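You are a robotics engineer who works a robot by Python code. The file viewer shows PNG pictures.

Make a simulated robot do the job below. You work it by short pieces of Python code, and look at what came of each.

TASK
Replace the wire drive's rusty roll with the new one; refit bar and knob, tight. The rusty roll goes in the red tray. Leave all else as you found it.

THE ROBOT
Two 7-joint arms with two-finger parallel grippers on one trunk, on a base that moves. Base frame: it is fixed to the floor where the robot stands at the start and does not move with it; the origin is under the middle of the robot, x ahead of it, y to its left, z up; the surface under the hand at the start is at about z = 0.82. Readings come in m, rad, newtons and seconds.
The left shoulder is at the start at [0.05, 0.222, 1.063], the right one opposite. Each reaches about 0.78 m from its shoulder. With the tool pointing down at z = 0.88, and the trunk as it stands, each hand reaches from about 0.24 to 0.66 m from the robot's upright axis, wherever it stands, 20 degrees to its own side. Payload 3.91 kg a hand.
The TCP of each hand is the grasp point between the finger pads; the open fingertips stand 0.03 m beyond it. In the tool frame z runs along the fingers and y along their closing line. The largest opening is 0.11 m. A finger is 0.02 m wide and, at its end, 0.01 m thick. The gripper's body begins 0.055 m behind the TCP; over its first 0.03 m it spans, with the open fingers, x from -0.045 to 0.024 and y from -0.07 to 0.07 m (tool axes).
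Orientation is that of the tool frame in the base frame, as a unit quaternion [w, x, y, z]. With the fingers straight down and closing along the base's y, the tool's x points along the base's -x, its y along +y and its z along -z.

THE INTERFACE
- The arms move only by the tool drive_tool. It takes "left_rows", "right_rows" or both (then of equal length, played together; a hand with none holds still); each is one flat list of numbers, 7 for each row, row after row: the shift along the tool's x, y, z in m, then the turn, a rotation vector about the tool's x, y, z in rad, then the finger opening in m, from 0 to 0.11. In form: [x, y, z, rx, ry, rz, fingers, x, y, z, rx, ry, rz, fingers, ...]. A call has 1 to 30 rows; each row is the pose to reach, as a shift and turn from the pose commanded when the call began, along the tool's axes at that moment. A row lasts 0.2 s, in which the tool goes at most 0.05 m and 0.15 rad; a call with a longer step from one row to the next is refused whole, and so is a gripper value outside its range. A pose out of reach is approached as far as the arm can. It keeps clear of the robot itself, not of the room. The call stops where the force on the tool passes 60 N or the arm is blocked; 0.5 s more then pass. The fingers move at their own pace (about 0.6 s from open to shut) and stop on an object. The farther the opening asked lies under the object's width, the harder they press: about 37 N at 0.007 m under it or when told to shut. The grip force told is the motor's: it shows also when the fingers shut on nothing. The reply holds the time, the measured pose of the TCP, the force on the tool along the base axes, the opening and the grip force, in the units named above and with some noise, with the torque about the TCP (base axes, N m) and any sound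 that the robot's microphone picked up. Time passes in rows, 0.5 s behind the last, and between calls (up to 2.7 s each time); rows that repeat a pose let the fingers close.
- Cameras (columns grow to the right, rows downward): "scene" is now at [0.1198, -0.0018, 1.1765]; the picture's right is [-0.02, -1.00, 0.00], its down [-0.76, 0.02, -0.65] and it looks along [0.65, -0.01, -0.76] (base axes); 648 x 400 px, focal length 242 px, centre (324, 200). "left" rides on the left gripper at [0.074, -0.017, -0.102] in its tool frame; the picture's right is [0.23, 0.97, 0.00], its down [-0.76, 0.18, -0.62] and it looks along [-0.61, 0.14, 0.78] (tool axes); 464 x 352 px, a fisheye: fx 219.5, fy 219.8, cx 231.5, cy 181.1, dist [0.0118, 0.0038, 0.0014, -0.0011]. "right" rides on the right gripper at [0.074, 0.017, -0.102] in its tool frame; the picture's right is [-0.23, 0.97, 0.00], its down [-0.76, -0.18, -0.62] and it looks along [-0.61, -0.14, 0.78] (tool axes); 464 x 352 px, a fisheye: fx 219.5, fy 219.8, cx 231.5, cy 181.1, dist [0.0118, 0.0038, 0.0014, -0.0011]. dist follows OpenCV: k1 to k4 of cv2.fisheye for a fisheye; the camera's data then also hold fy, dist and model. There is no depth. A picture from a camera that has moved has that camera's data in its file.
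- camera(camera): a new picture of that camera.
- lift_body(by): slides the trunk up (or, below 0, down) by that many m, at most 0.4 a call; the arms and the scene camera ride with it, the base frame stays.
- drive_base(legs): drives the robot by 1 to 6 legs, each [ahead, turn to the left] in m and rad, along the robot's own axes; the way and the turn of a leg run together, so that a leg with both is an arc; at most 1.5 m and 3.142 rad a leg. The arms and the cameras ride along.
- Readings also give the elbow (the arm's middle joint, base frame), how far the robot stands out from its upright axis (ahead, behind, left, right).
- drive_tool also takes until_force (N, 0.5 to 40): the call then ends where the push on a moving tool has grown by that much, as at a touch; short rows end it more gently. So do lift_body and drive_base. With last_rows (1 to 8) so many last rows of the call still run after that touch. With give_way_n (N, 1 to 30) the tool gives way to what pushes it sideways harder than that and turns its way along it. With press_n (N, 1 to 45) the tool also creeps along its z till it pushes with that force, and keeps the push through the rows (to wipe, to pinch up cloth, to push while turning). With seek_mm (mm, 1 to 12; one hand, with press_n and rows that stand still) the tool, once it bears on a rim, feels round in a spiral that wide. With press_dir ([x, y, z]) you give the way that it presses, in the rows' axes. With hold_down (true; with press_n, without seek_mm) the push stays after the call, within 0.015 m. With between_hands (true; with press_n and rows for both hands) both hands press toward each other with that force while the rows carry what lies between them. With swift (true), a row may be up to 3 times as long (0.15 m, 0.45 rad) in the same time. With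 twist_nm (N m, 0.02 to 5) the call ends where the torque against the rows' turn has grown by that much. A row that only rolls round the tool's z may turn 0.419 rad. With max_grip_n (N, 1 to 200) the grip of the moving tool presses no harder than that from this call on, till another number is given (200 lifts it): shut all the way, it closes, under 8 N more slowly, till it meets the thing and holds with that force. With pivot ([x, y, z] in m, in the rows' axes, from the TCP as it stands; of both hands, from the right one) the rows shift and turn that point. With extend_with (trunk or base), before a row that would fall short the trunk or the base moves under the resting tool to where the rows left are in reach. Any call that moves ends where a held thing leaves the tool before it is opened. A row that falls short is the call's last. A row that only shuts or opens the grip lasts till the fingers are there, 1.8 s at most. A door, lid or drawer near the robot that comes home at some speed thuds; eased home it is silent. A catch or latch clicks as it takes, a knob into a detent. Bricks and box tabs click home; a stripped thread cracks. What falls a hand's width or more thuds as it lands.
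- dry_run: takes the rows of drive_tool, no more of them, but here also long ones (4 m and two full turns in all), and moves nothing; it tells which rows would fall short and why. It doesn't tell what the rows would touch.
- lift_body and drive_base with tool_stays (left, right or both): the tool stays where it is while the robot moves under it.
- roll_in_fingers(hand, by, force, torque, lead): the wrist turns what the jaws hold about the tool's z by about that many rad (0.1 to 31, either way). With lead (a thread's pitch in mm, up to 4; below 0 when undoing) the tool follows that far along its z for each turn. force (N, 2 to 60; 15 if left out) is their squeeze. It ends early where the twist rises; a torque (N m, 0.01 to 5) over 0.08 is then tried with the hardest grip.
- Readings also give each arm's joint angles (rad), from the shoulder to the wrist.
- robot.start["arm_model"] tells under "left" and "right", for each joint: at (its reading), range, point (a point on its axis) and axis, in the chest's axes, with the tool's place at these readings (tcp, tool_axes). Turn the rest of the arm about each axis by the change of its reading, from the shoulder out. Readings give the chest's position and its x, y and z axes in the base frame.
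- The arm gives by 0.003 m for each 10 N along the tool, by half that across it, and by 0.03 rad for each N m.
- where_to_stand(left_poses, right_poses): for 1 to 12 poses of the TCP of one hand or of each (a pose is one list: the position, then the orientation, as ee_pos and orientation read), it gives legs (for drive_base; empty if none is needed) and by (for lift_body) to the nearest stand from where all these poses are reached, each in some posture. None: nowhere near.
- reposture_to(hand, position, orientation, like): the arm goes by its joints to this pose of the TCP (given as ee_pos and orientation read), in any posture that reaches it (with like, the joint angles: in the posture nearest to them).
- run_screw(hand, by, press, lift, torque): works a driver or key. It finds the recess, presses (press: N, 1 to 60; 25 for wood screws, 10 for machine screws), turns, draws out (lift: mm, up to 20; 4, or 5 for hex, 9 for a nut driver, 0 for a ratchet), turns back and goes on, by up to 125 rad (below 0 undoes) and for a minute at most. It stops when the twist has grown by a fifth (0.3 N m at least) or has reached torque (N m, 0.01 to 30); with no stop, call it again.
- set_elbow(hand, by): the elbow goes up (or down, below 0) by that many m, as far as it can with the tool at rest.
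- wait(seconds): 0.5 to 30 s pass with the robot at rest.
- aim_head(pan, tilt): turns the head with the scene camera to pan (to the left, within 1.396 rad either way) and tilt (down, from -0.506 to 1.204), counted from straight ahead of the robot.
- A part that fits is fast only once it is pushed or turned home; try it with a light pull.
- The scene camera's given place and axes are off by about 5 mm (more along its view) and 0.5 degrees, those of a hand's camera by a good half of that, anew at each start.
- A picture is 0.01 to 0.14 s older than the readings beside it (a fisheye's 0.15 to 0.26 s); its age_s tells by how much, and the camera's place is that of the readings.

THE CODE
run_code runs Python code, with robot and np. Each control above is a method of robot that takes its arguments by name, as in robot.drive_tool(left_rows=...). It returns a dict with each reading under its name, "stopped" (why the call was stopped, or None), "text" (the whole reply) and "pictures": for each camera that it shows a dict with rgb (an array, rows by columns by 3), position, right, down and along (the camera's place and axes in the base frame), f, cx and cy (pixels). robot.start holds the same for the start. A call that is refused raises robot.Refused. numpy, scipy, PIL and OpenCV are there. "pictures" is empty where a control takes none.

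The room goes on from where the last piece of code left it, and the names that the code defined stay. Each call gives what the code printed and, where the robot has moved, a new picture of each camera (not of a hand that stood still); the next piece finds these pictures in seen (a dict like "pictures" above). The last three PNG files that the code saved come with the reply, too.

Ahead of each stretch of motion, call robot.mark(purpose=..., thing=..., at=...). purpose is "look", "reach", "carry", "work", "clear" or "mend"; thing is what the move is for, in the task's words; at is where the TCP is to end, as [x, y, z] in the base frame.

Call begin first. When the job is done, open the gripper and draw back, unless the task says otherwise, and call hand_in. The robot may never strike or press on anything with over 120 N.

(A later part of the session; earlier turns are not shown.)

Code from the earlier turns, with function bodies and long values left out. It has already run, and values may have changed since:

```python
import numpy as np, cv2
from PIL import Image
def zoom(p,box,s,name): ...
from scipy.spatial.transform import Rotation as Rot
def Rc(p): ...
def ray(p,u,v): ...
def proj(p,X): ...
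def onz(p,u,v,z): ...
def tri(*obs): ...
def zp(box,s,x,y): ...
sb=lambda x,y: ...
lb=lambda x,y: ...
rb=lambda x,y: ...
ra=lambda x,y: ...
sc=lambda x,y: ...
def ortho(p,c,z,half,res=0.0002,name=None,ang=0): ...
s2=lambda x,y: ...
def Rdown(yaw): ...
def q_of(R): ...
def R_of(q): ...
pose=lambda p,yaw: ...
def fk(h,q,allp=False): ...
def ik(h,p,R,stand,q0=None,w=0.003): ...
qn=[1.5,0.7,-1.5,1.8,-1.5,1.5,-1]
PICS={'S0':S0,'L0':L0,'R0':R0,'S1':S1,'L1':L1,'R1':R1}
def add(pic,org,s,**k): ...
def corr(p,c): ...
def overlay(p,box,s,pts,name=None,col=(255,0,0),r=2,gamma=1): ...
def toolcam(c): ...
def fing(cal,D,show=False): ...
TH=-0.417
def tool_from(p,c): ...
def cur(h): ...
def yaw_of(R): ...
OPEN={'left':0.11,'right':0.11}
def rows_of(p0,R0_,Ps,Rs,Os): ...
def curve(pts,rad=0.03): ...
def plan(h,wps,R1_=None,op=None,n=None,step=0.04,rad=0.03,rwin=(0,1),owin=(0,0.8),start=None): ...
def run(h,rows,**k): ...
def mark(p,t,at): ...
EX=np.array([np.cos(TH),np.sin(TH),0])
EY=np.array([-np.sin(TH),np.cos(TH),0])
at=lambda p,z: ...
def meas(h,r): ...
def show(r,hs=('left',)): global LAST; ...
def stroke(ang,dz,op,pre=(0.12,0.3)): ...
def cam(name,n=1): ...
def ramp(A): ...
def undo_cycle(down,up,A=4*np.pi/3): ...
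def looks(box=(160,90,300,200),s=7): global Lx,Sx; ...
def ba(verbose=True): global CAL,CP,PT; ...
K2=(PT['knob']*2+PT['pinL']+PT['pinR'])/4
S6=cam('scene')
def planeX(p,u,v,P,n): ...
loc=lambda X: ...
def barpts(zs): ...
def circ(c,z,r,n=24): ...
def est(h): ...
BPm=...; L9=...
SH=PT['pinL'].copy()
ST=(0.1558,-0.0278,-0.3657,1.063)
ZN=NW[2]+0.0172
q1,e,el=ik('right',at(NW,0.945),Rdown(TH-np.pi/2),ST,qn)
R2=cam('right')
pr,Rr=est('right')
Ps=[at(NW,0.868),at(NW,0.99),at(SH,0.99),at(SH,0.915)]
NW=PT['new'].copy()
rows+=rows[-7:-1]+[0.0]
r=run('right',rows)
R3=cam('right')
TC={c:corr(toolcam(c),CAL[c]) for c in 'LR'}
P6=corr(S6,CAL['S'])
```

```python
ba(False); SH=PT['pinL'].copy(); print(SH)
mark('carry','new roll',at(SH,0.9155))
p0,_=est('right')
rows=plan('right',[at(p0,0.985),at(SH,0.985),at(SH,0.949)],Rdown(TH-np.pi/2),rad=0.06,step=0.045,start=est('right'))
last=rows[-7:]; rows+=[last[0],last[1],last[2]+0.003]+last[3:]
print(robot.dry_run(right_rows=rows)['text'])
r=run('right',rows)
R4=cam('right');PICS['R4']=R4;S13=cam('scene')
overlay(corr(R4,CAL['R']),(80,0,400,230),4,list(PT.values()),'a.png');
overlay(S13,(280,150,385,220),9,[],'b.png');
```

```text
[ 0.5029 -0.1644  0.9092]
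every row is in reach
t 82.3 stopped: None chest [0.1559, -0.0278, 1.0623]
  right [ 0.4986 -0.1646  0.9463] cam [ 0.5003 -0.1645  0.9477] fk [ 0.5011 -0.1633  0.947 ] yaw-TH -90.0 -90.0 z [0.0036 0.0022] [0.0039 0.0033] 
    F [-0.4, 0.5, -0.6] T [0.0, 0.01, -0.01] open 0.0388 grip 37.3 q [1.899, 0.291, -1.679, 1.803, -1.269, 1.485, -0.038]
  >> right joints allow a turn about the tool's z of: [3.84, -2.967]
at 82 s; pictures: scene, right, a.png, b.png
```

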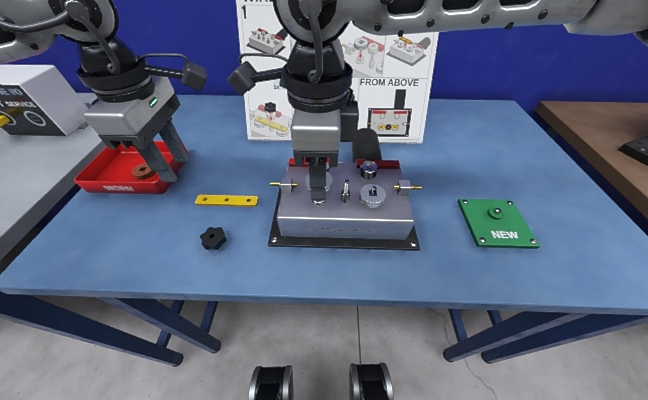

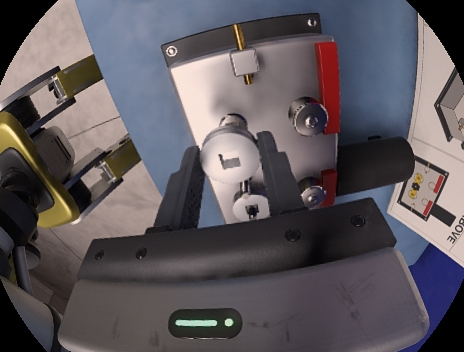

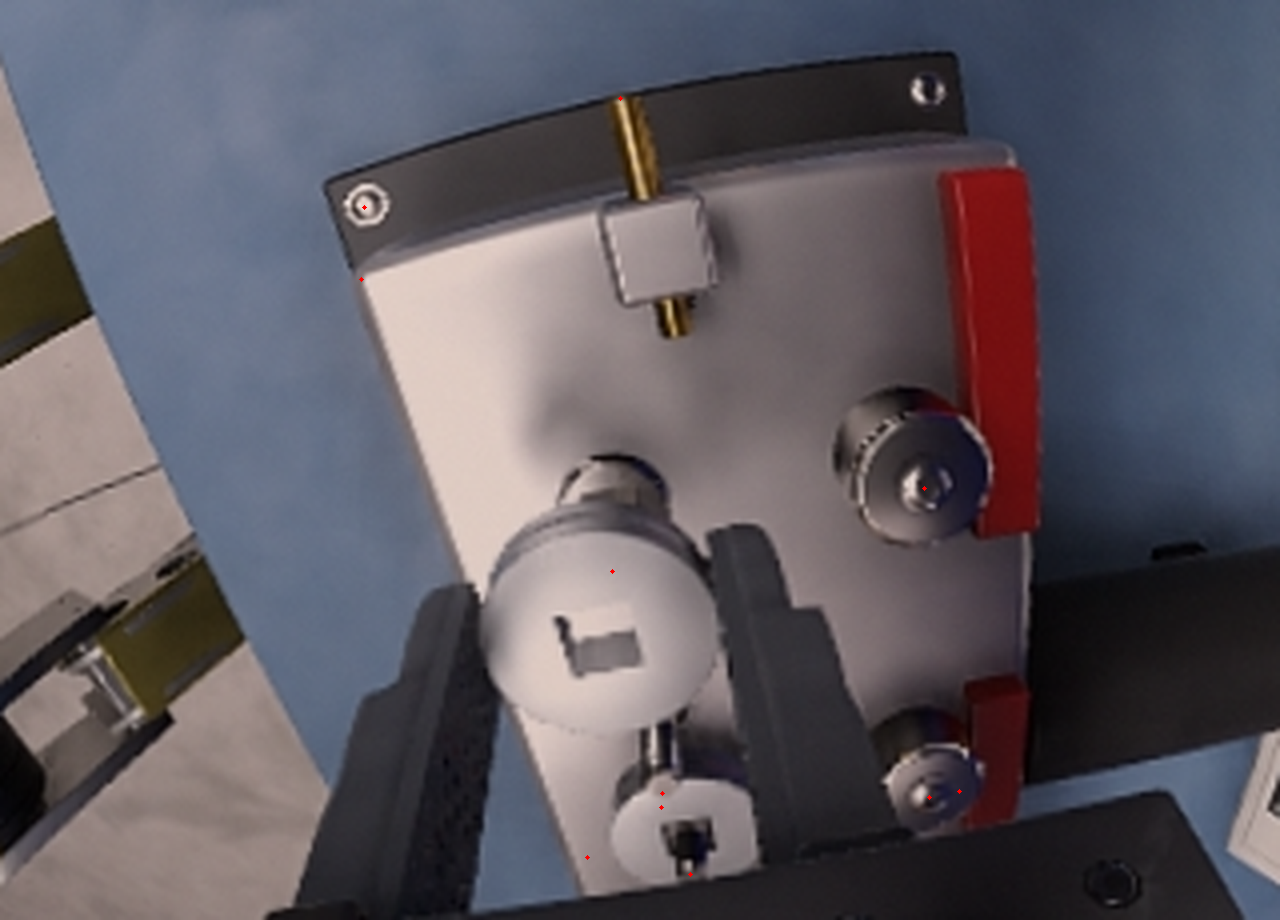

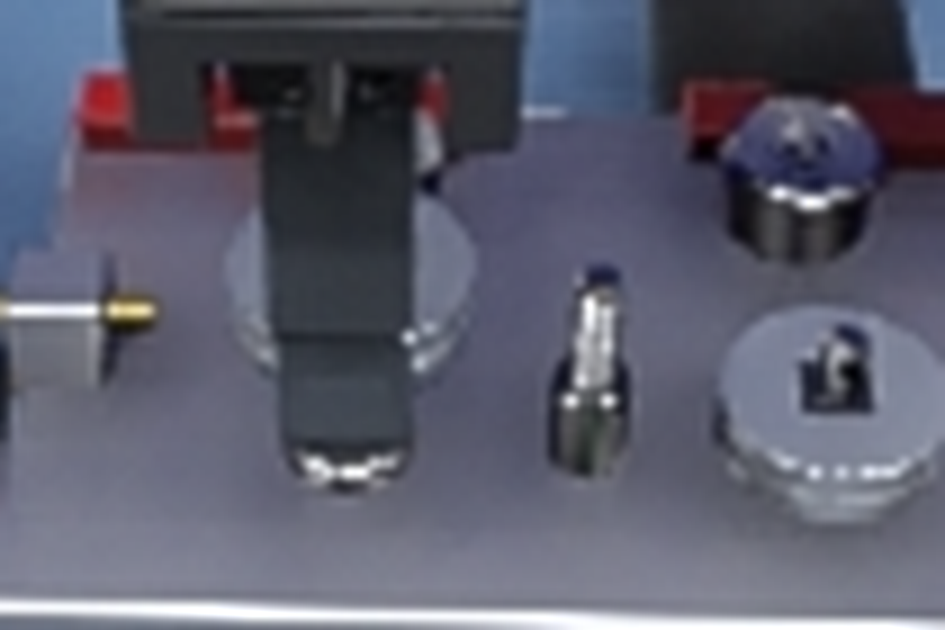

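```python
add('R4',(80,0),4,sFL=(366,205),sBL=(927,89),tubeL=(622,98),tFL=(362,277),idL=(925,487),idR=(931,795),stud=(663,787))
ba(False); SH=PT['pinL'].copy()
def vis(k):
    c=k[0]; t=corr(toolcam(c),CAL[c]); p=CP[k]; R=Rot.from_matrix(Rc(p).T@Rc(t)); return p['position']-R.apply(t['position']),R
pv,Rv=vis('R4'); pe,Re=est('right'); print(SH,pv,pe,np.degrees(yaw_of(Rv)-TH))
p0=(pv+pe)/2; p0[2]=pe[2]; Rt=Rdown(TH-np.pi/2)
rows=rows_of(p0,Re,[at(SH,z) for z in (0.944,0.940,0.936,0.933,0.932)],[Rt]*5,[0.0]*5)
r=run('right',rows,until_force=4)
R5=cam('right');PICS['R5']=R5;S14=cam('scene')
overlay(corr(R5,CAL['R']),(80,0,400,230),4,list(PT.values()),'a.png');
overlay(corr(R5,CAL['R']),(190,105,280,185),12,circ(SH,SH[2],0.003),'b.png');
```

```text
[ 0.503  -0.1644  0.9091] [ 0.4999 -0.1646  0.948 ] [ 0.4998 -0.1641  0.9468] -90.01827155765412
t 83.6 stopped: None chest [0.1558, -0.0278, 1.0623]
  right [ 0.5055 -0.1646  0.9321] cam [ 0.5044 -0.165   0.9316] fk [ 0.5062 -0.1647  0.9329] yaw-TH -90.0 -90.0 z [0.0033 0.0019] [0.0055 0.0025] 
    F [0.4, 0.2, -1.4] T [0.01, -0.02, 0.01] open 0.0388 grip 37.1 q [1.873, 0.286, -1.7, 1.794, -1.3, 1.464, -0.045]
  >> right joints allow a turn about the tool's z of: [3.665, -2.967]
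at 84 s; pictures: scene, right, a.png, b.png
```

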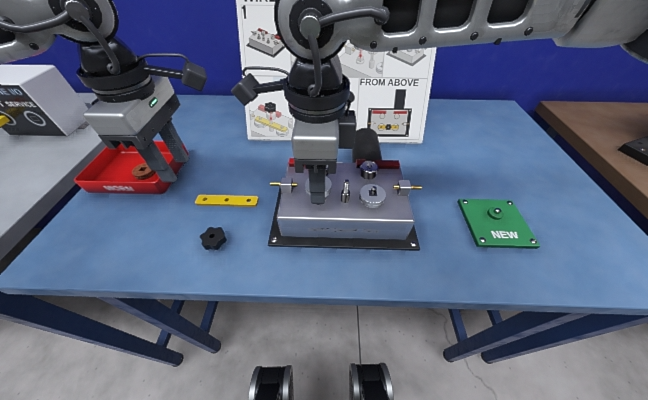

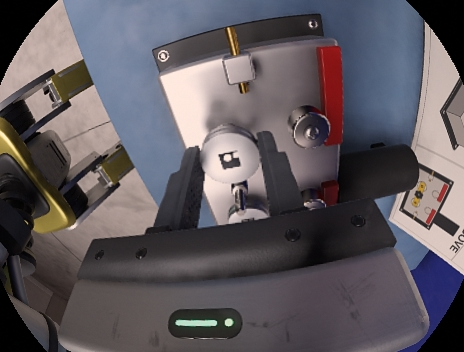

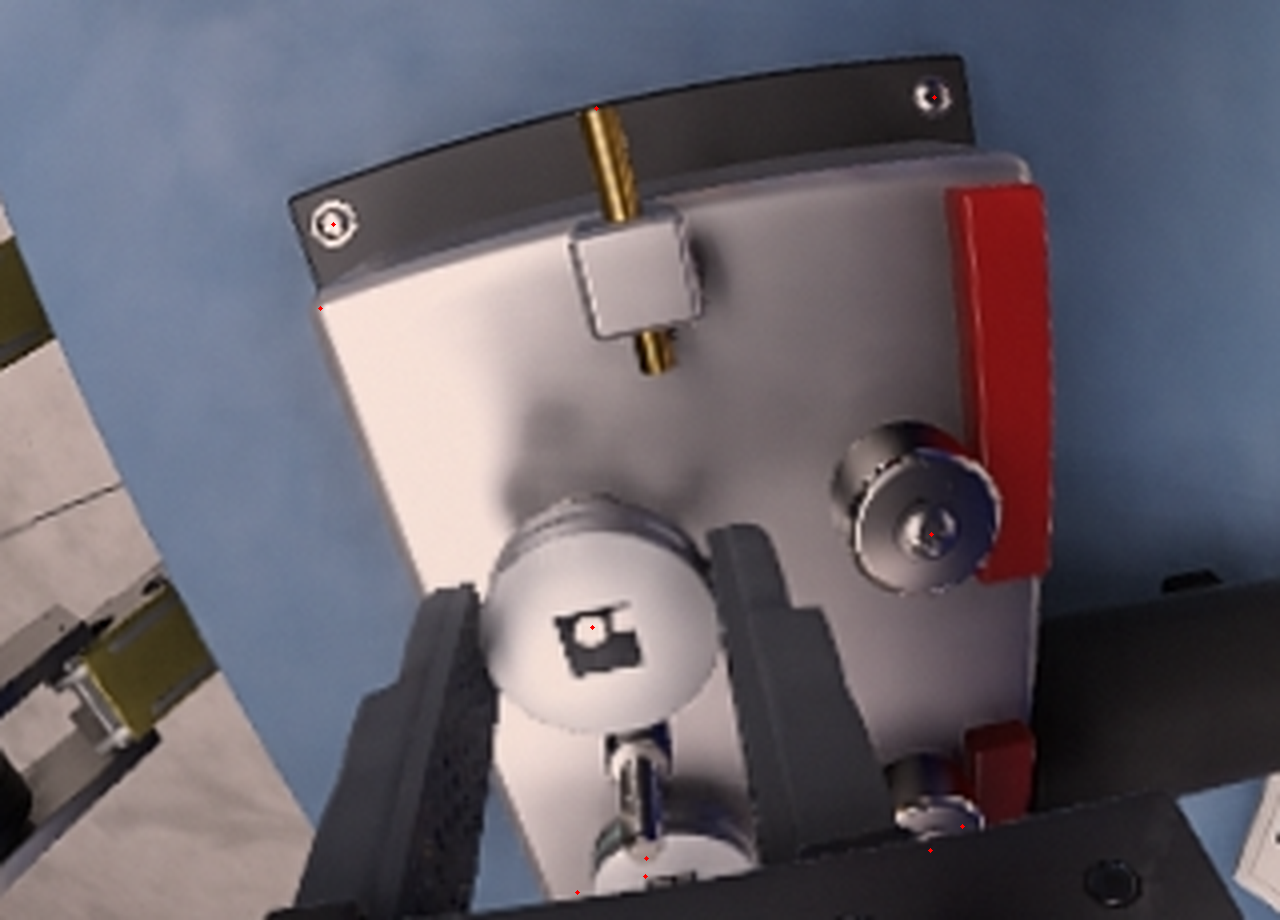

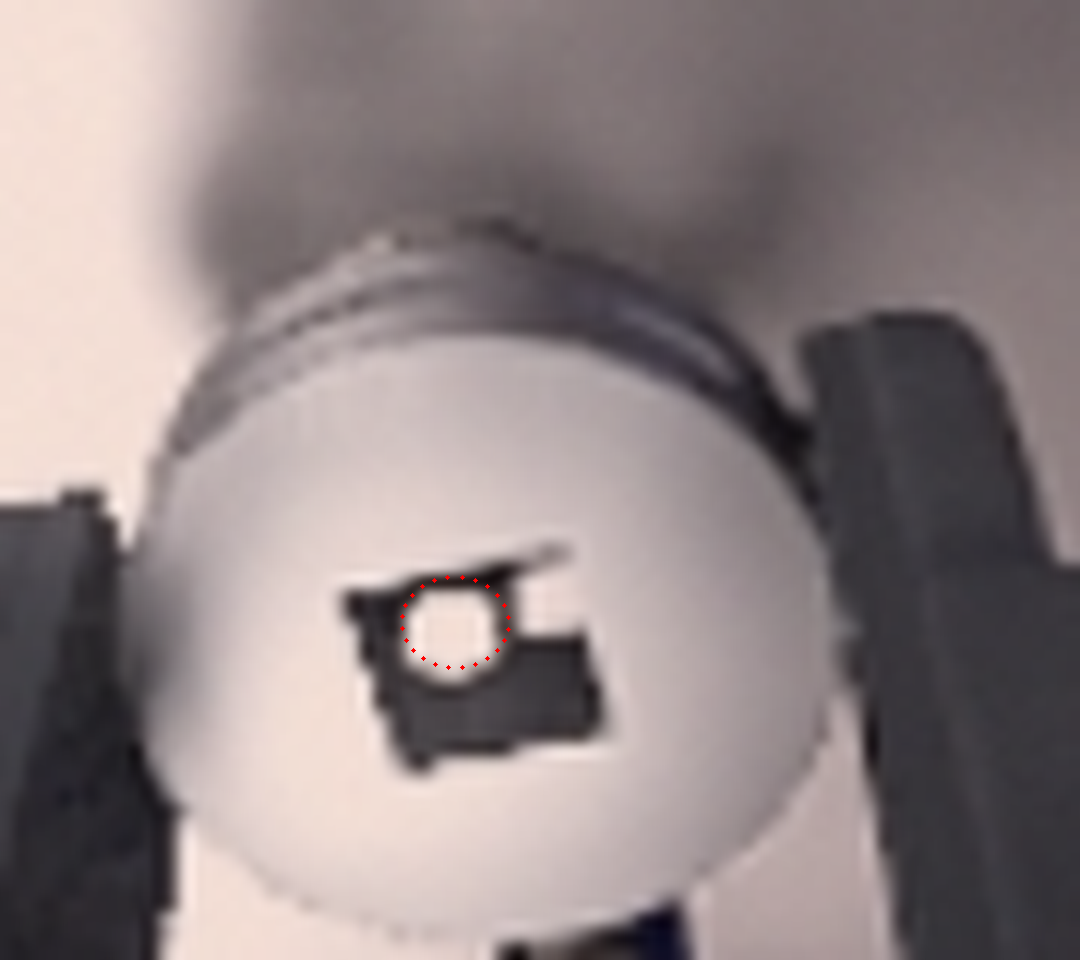

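```python
add('R5',(80,0),4,sFL=(333,223),sBL=(932,96),tubeL=(597,108),tFL=(320,303),idL=(931,532))
add('R5',(190,105),12,pinL=(453,631))
ba(False); SH=PT['pinL'].copy(); TC={c:corr(toolcam(c),CAL[c]) for c in 'LR'}
pv,Rv=vis('R5'); pe,Re=est('right'); print(SH,pv,pe,np.degrees(yaw_of(Rv)-TH),Rv.apply([0,0,1]))
print('pin in tool',Rv.inv().apply(SH-pv))
for zt in (0.0175,0.0185):
    print(np.mean([onz(TC['R'],*zp((190,105),12,*q),zt) for q in [(338,592),(570,550),(607,733),(402,772)]],0))
pv3,Rv3=vis('R3'); print(Rv3.inv().apply(PT['new']-pv3))
```

```text
[ 0.5029 -0.1645  0.9093] [ 0.5044 -0.1651  0.9315] [ 0.5052 -0.1647  0.932 ] -90.00843698134162 [ 0.0036  0.0017 -1.    ]
pin in tool [-0.0001 -0.0017  0.0222]
[ 0.     -0.0001  0.0175]
[-0.0006 -0.0003  0.0185]
[ 0.0004 -0.0007  0.0173]
at 84 s; pictures: none, as the robot has not moved
```

```python
rows=[v for y,z in ((-0.0009,0.001),(-0.0012,0.0025),(-0.0012,0.0045),(-0.0012,0.007),(-0.0012,0.010),(-0.0012,0.013),(-0.0012,0.016),(-0.0012,0.018),(-0.0012,0.020)) for v in (0,y,z,0,0,0,0.0)]
r=run('right',rows,until_force=5)
R6=cam('right');PICS['R6']=R6;S15=cam('scene')
overlay(S15,(280,150,385,220),9,[],'a.png');
overlay(corr(R6,CAL['R']),(190,105,280,185),12,circ(SH,SH[2],0.003),'b.png');
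```

```text
t 86.0 stopped: stopped in row 9 (right hand): the force on the tool changed by as much as was asked; the commanded pose now lies on the row's line, as far along as the tool got chest [0.1558, -0.0278, 1.0623]
  right [ 0.5037 -0.1642  0.9155] cam [ 0.503  -0.1642  0.9167] fk [ 0.5043 -0.1641  0.9157] yaw-TH -90.0 -90.0 z [0.0036 0.002 ] [0.0029 0.0007] 
    F [-0.1, 0.3, 0.8] T [-0.02, 0.05, 0.0] open 0.0388 grip 36.7 q [1.845, 0.284, -1.723, 1.81, -1.333, 1.438, -0.03]
  >> right joints allow a turn about the tool's z of: [3.665, -2.967]
  >> stopped in row 9 (right hand): the force on the tool changed by as much as was asked; the commanded pose now lies on the row's line, as far along as the tool got
at 86 s; pictures: scene, right, a.png, b.png
```

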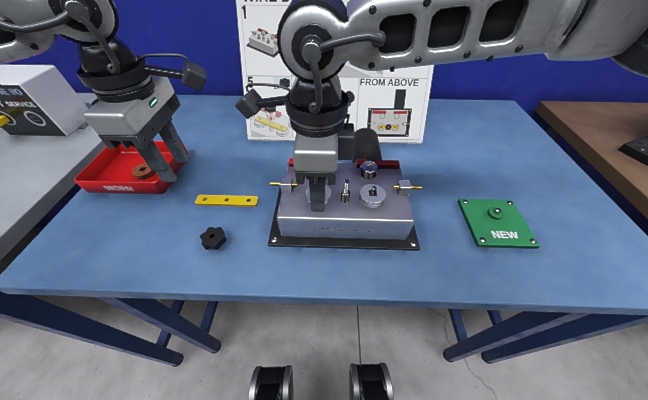

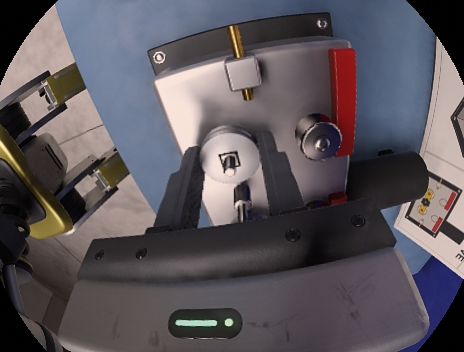

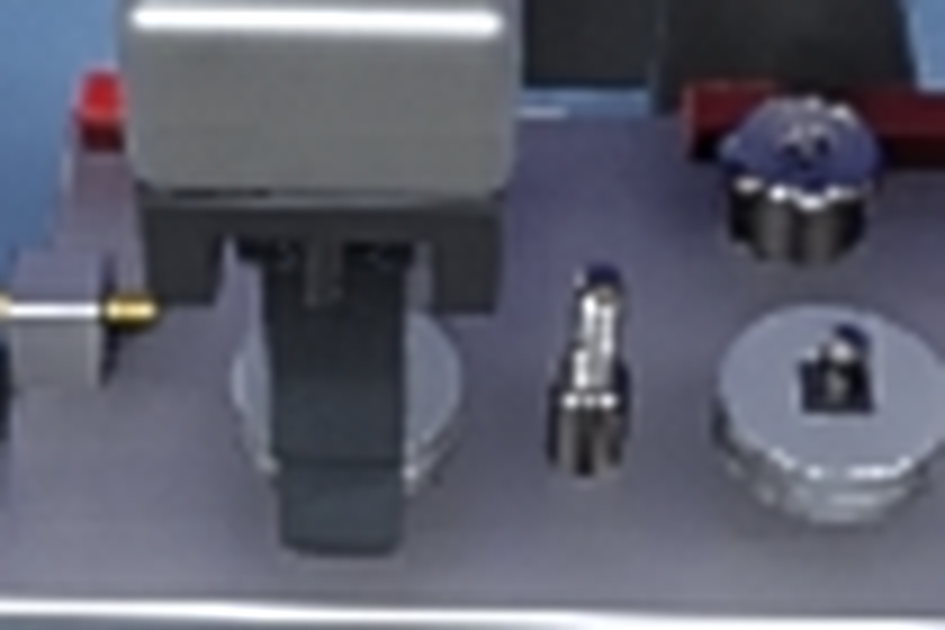

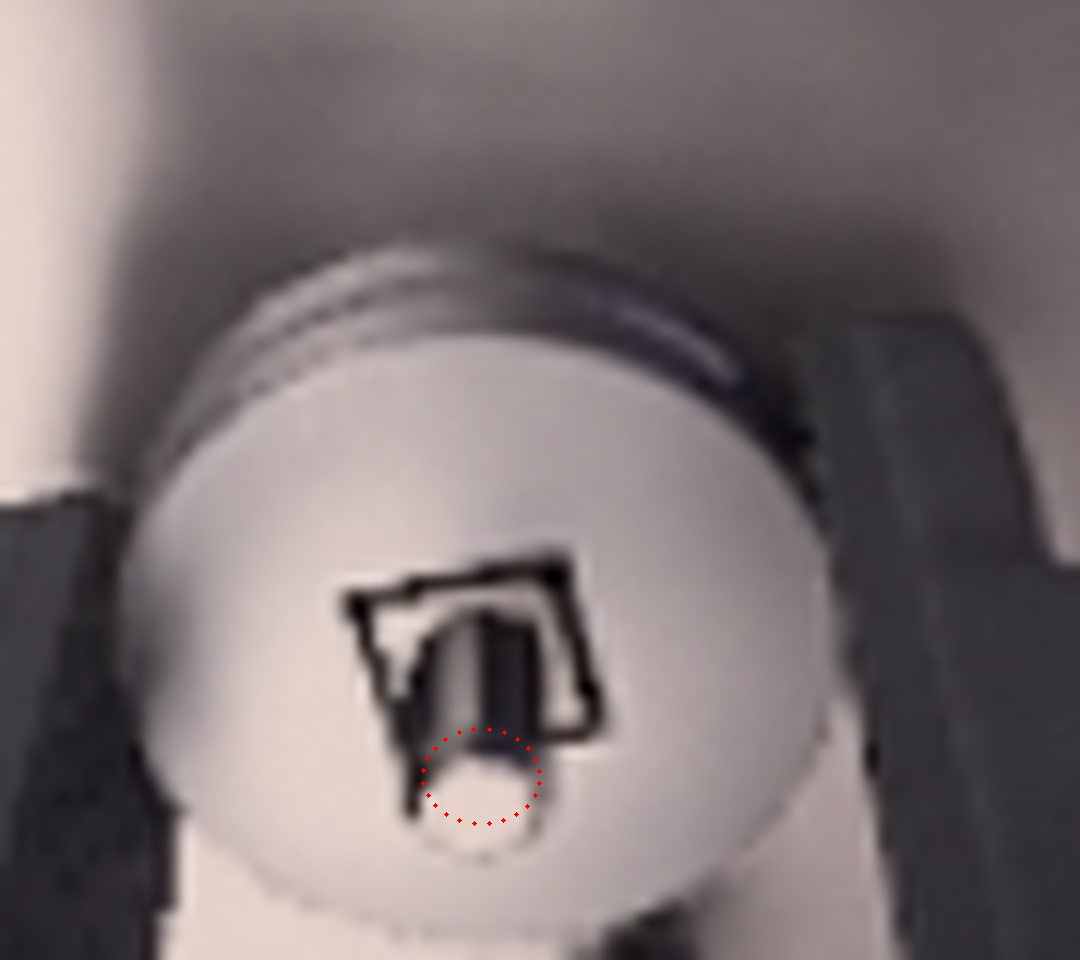

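```python
PARK=at(K2-0.29*EY,0.99)
mark('clear','new roll',PARK)
p0,_=est('right')
OPEN['right']=0.052
rows=[0,0,0,0,0,0,0.052]+plan('right',[at(p0,0.99),PARK],None,0.052,rad=0.035,step=0.047,start=est('right'))
r=run('right',rows)
L13=cam('left');S16=cam('scene')
overlay(S16,(295,150,400,220),9,[],'a.png');
print(BPm[0],np.degrees(yaw_of(BPm[1])-TH))
mark('reach','bar',BPm[0])
rows=plan('left',[at(BPm[0],0.90),at(BPm[0],0.866)],Rdown(TH+np.pi/2),0.036,rad=0.03,step=0.03,start=est('left'))
r=run('left',rows)
L14=cam('left')
pts=[at(BPm[0]+t*EY,0.827) for t in (-0.042,0,0.042)]
overlay(corr(L14,CAL['L']),(80,0,400,230),4,pts+list(PT.values()),'b.png');
```

```text
t 89.3 stopped: None chest [0.1558, -0.0277, 1.0622]
  right [ 0.3695 -0.4679  0.9921] cam [ 0.3694 -0.4682  0.9934] fk [ 0.3706 -0.4672  0.9937] yaw-TH -90.0 -89.9 z [-0.0054 -0.0015] [-0.0022 -0.0014] 
    F [0.1, -0.7, -0.3] T [-0.01, -0.01, 0.0] open 0.0519 grip 0.1 q [1.976, 1.302, -1.606, 2.005, -1.318, 1.848, -0.785]
  >> right joints allow a turn about the tool's z of: [3.665, -2.094]
[ 0.6123 -0.018   0.8503] 89.85770477282061
t 90.8 stopped: None chest [0.1558, -0.0278, 1.0622]
  left [ 0.6135 -0.0177  0.8663] cam [ 0.6128 -0.0179  0.8673] fk [ 0.6129 -0.0183  0.8673] yaw-TH 90.3 90.0 z [0.0035 0.0014] [0.0035 0.0003] 
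    F [-0.7, -0.1, 0.8] T [0.06, 0.01, 0.01] open 0.0347 grip 0.0 q [1.634, 0.787, -1.667, 1.887, -1.548, 1.508, -0.524]
  >> left joints allow a turn about the tool's z of: [2.443, -3.491]
at 91 s; pictures: scene, right, left, a.png, b.png
```

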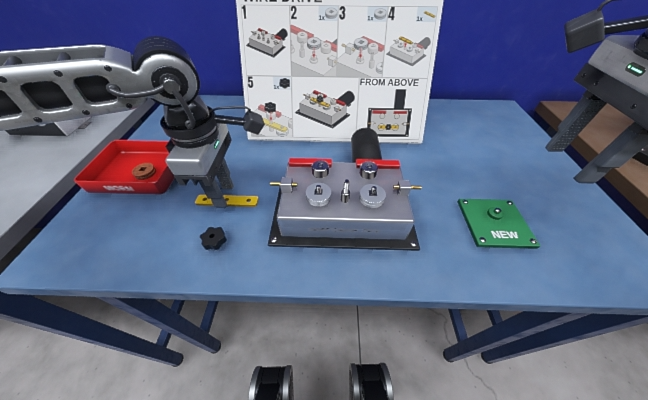

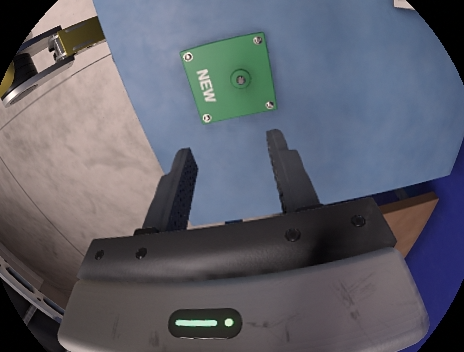

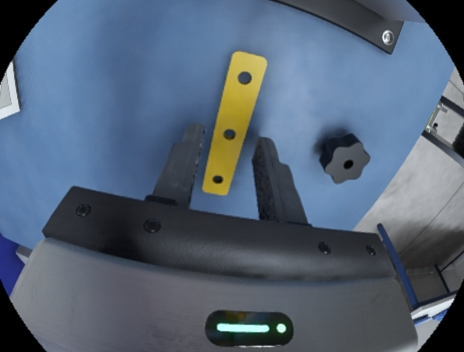

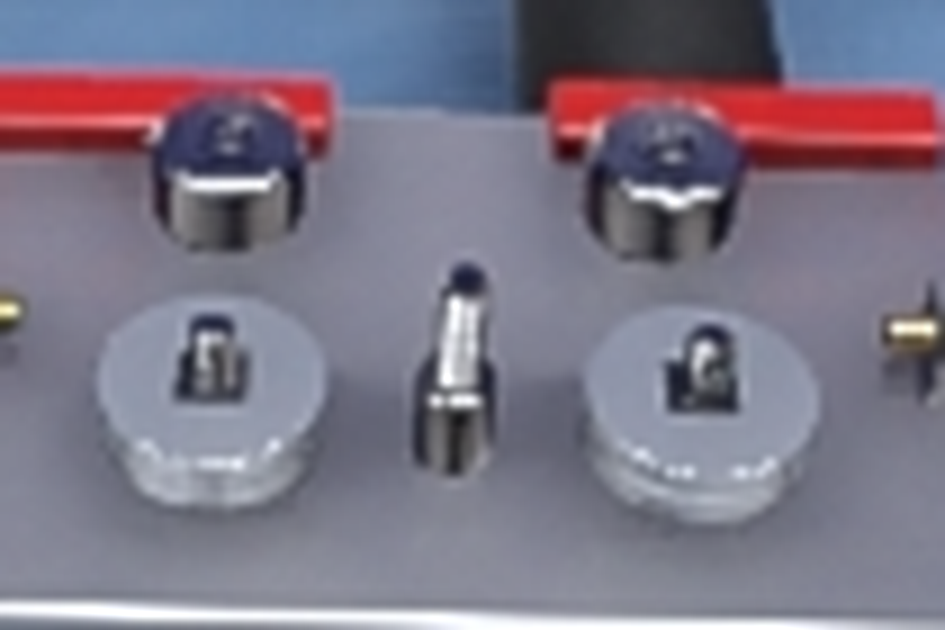

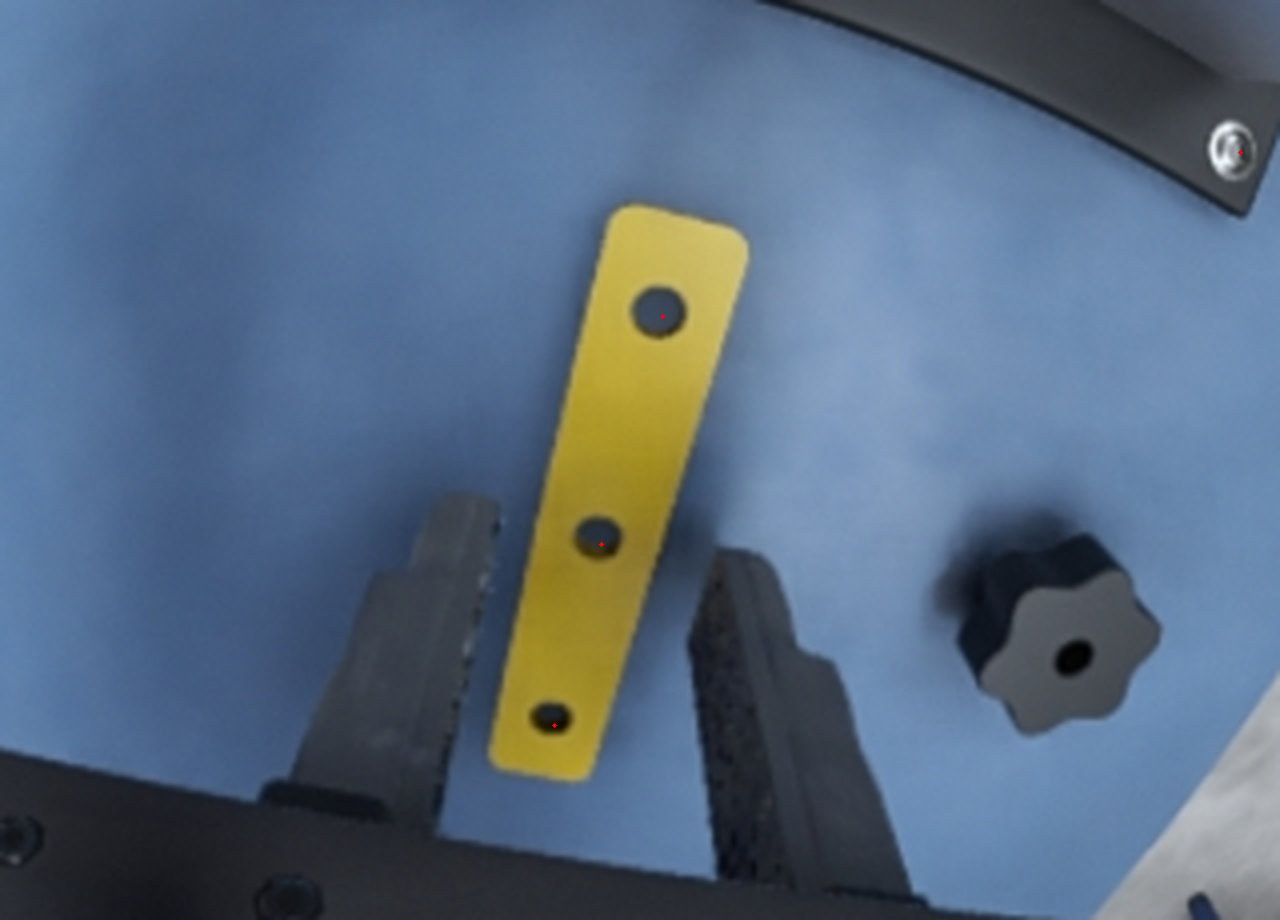

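```python
rows=plan('left',[at(BPm[0],0.8509)],Rdown(TH+np.pi/2),0.032,n=3,start=est('left'))
rows+=rows[-7:-1]+[0.0]
r=run('left',rows)
L15=cam('left')
a=overlay(L15,(195,45,285,220),6,[]);b=overlay(L9,(195,45,285,220),6,[]);Image.fromarray(np.hstack([a,b])).save('a.png')
def holes(p):
    g=p['rgb'].astype(float); y=(g[...,0]+g[...,1])/2-g[...,2]
    Y=cv2.resize(y,None,fx=6,fy=6,interpolation=cv2.INTER_CUBIC); out=[]
    for u,v in ((245.7,84.5),(229,147),(216.5,194)):
        x0,y0=int((u-9)*6),int((v-10)*6); w=Y[y0:y0+126,x0:x0+114]
        thr=0.62*np.percentile(w,85); n,lab,st,ce=cv2.connectedComponentsWithStats((w<thr).astype(np.uint8))
        k=lab[63,57]; out.append(((x0+ce[k][0]+0.5)/6-0.5,(y0+ce[k][1]+0.5)/6-0.5))
    return np.array(out)
print(holes(L15),holes(L9))
for p in (L15,L9): print([onz(TC['L'],*h,0.0235) for h in holes(p)])
for k in ('L7','L8'):
    pv,Rv=vis(k); print(k,pv,np.degrees(yaw_of(Rv)-TH),Rv.apply([0,0,1]),[Rv.inv().apply(PT[n]-pv) for n in ('pinR','stud','pinL')])
```

```text
t 92.1 stopped: None chest [0.1558, -0.0278, 1.0622]
  left [ 0.6115 -0.0186  0.8507] cam [ 0.6119 -0.0168  0.8513] fk [ 0.6122 -0.0178  0.8511] yaw-TH 89.7 89.7 z [-0.0023 -0.0033] [-0.0019 -0.0065] 
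    F [-0.6, -0.4, 0.0] T [0.02, 0.02, 0.0] open 0.0216 grip 37.0 q [1.6, 0.791, -1.679, 1.887, -1.576, 1.475, -0.532]
  >> left joints allow a turn about the tool's z of: [2.443, -3.491]
[[245.1472  84.3775]
 [229.1292 146.7592]
 [216.7028 193.9379]] [[245.6121  84.3239]
 [229.3771 146.892 ]
 [216.5635 194.1442]]
[array([ 0.0423, -0.0001,  0.0235]), array([0.0007, 0.0002, 0.0235]), array([-0.041 , -0.0001,  0.0235])]
[array([0.0424, 0.0001, 0.0235]), array([0.0006, 0.0003, 0.0235]), array([-0.0413, -0.0001,  0.0235])]
L7 [ 0.4857 -0.2021  0.9296] 90.04655344634077 [-0.0008 -0.0015 -1.    ] [array([ 0.0421, -0.0003,  0.0205]), array([ 0.0004, -0.0006,  0.006 ]), array([-0.0415, -0.0005,  0.0203])]
L8 [ 0.4852 -0.2023  0.9493] 89.90369984629376 [-0.0032  0.0002 -1.    ] [array([ 0.0418, -0.0009,  0.0401]), array([ 0.0001, -0.001 ,  0.0257]), array([-0.0418, -0.0009,  0.04  ])]
at 92 s; pictures: scene, left, a.png
```

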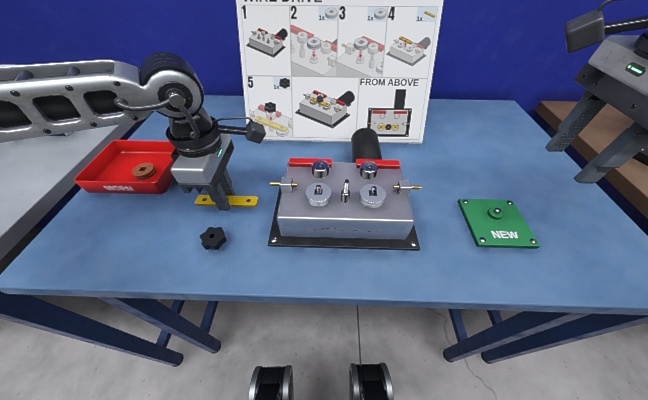

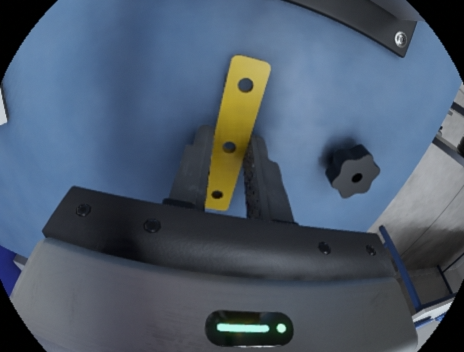

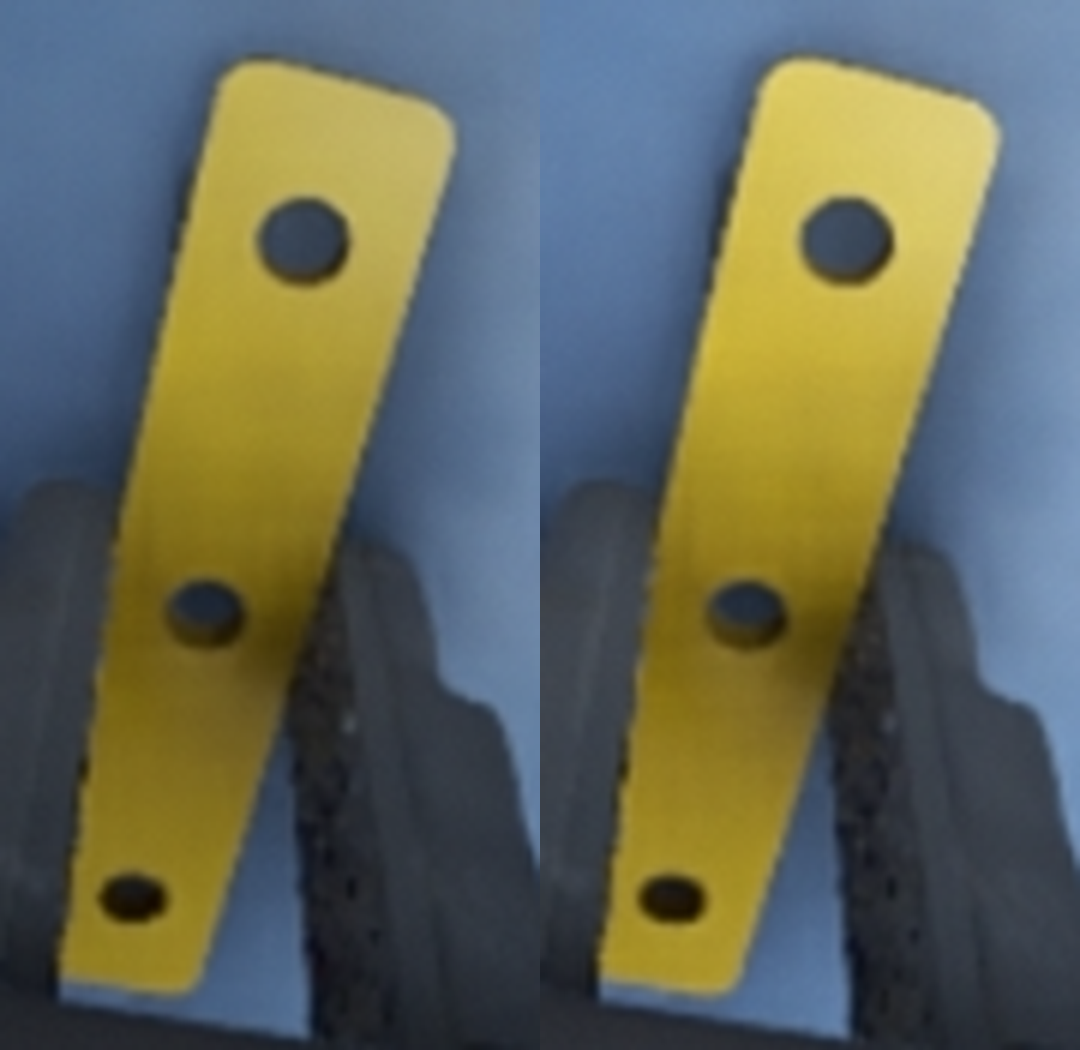

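```python
K3=(PT['pinL']+PT['pinR']+PT['stud']+PT['knob'])/4
BT=at(K3+0.0005*EY,0.9295); print(BT)
mark('carry','bar',BT)
p0,_=est('left')
rows=plan('left',[at(p0,0.99),at(BT,0.99),at(BT,0.963)],Rdown(TH+np.pi/2),rad=0.05,step=0.045,start=est('left'))
last=rows[-7:]; rows+=[last[0],last[1],last[2]+0.002]+last[3:]
r=run('left',rows)
L16=cam('left');PICS['L16']=L16;S17=cam('scene')
overlay(corr(L16,CAL['L']),(80,0,400,230),4,list(PT.values()),'a.png');
overlay(S17,(295,150,400,220),9,[],'b.png');
```

```text
[ 0.4861 -0.2022  0.9295]
t 94.8 stopped: None chest [0.1551, -0.0287, 1.0612]
  left [ 0.4869 -0.2038  0.9581] cam [ 0.4857 -0.2023  0.96  ] fk [ 0.4873 -0.2025  0.9605] yaw-TH 89.9 89.9 z [-0.0018  0.0016] [0.0014 0.0006] 
    F [-0.2, 0.0, -1.3] T [0.0, 0.0, 0.04] open 0.0216 grip 37.2 q [1.834, 0.133, -1.567, 1.648, -1.309, 1.59, -0.105]
  >> left joints allow a turn about the tool's z of: [2.793, -3.84]
at 95 s; pictures: scene, left, a.png, b.png
```

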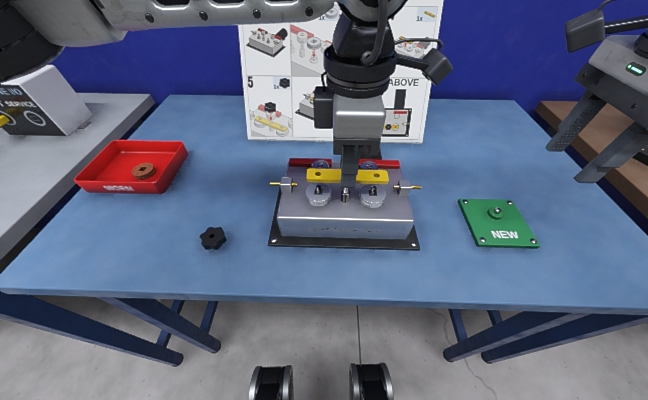

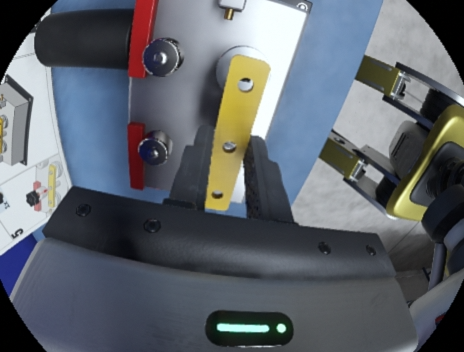

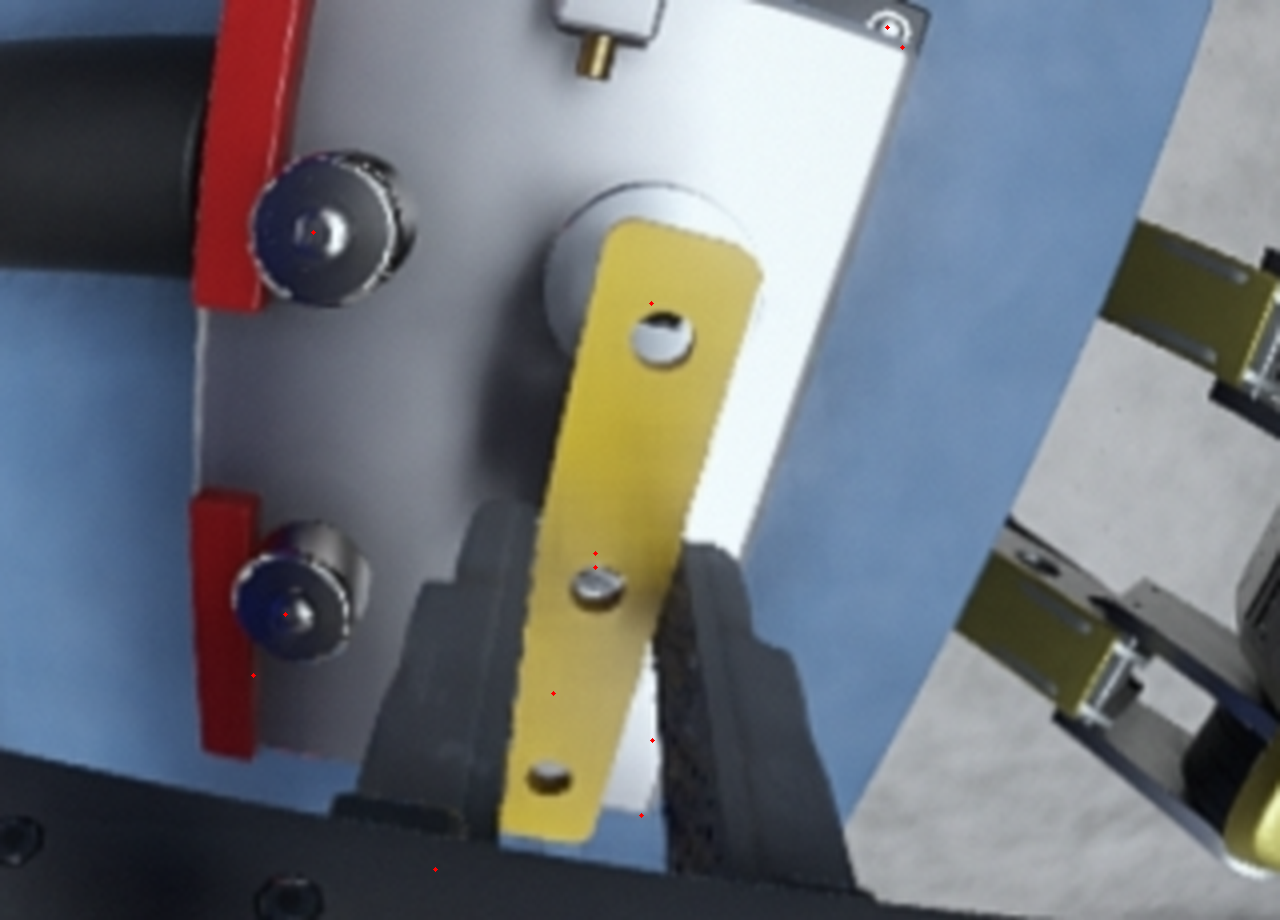

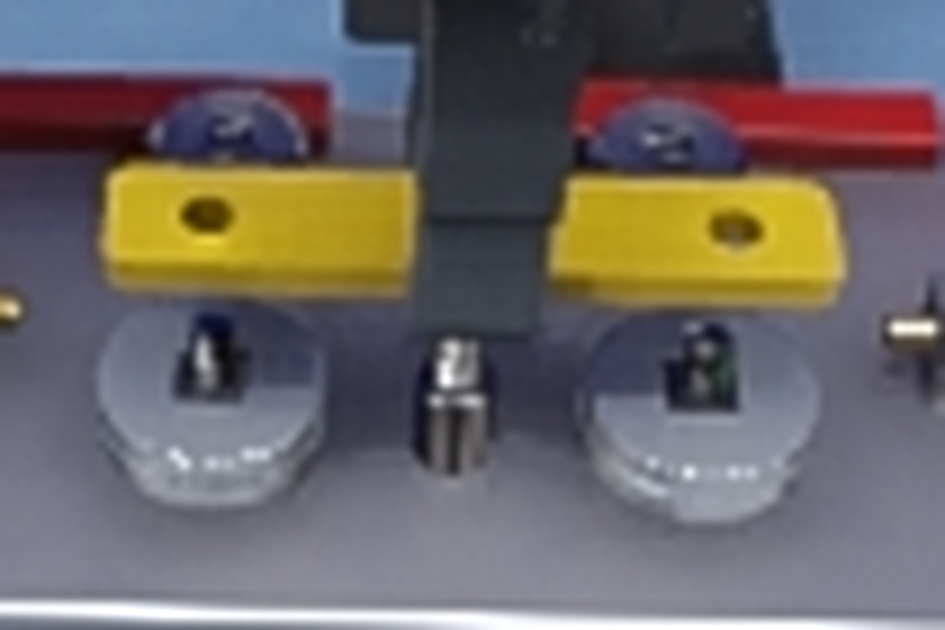

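```python
add('L16',(80,0),4,sFR=(889,29),idR=(319,232),idL=(291,612),tFR=(907,51))
ba(False); TC={c:corr(toolcam(c),CAL[c]) for c in 'LR'}
pv,Rv=vis('L16'); pe,Re=est('left'); print(pv,pe,np.degrees(yaw_of(Rv)-TH),Rv.apply([0,0,1]))
p0=0.7*pv+0.3*pe; p0[2]=pe[2]; Rt=Rdown(TH+np.pi/2); print(BT-p0)
zs=(0.957,0.954,0.950,0.946,0.942,0.938,0.935,0.932,0.929,0.926)
rows=rows_of(p0,Re,[at(p0+0.8*(BT-p0),z) for z in zs],[Rt]*len(zs),[0.0]*len(zs))
r=run('left',rows,until_force=5)
L17=cam('left');PICS['L17']=L17;S18=cam('scene')
overlay(corr(L17,CAL['L']),(80,0,400,230),4,list(PT.values()),'a.png');
overlay(S18,(295,150,400,220),9,[],'b.png');
```

```text
[ 0.4864 -0.2026  0.9606] [ 0.4865 -0.2029  0.9593] 89.93689369675086 [-0.0007  0.0013 -1.    ]
[-0.0003  0.0005 -0.0298]
t 97.6 stopped: stopped in row 10 (left hand): the force on the tool changed by as much as was asked; the commanded pose now lies on the row's line, as far along as the tool got chest [0.1551, -0.0287, 1.0611]
  left [ 0.4863 -0.2027  0.9295] cam [ 0.4861 -0.2024  0.9305] fk [ 0.4871 -0.2028  0.9311] yaw-TH 89.9 89.9 z [0.0001 0.0016] [0.0007 0.0003] 
    F [-0.7, 0.4, 0.8] T [0.01, 0.0, 0.0] open 0.0216 grip 37.3 q [1.785, 0.134, -1.607, 1.672, -1.361, 1.543, -0.093]
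  >> left joints allow a turn about the tool's z of: [2.793, -3.665]
  >> stopped in row 10 (left hand): the force on the tool changed by as much as was asked; the commanded pose now lies on the row's line, as far along as the tool got
at 98 s; pictures: scene, left, a.png, b.png
```

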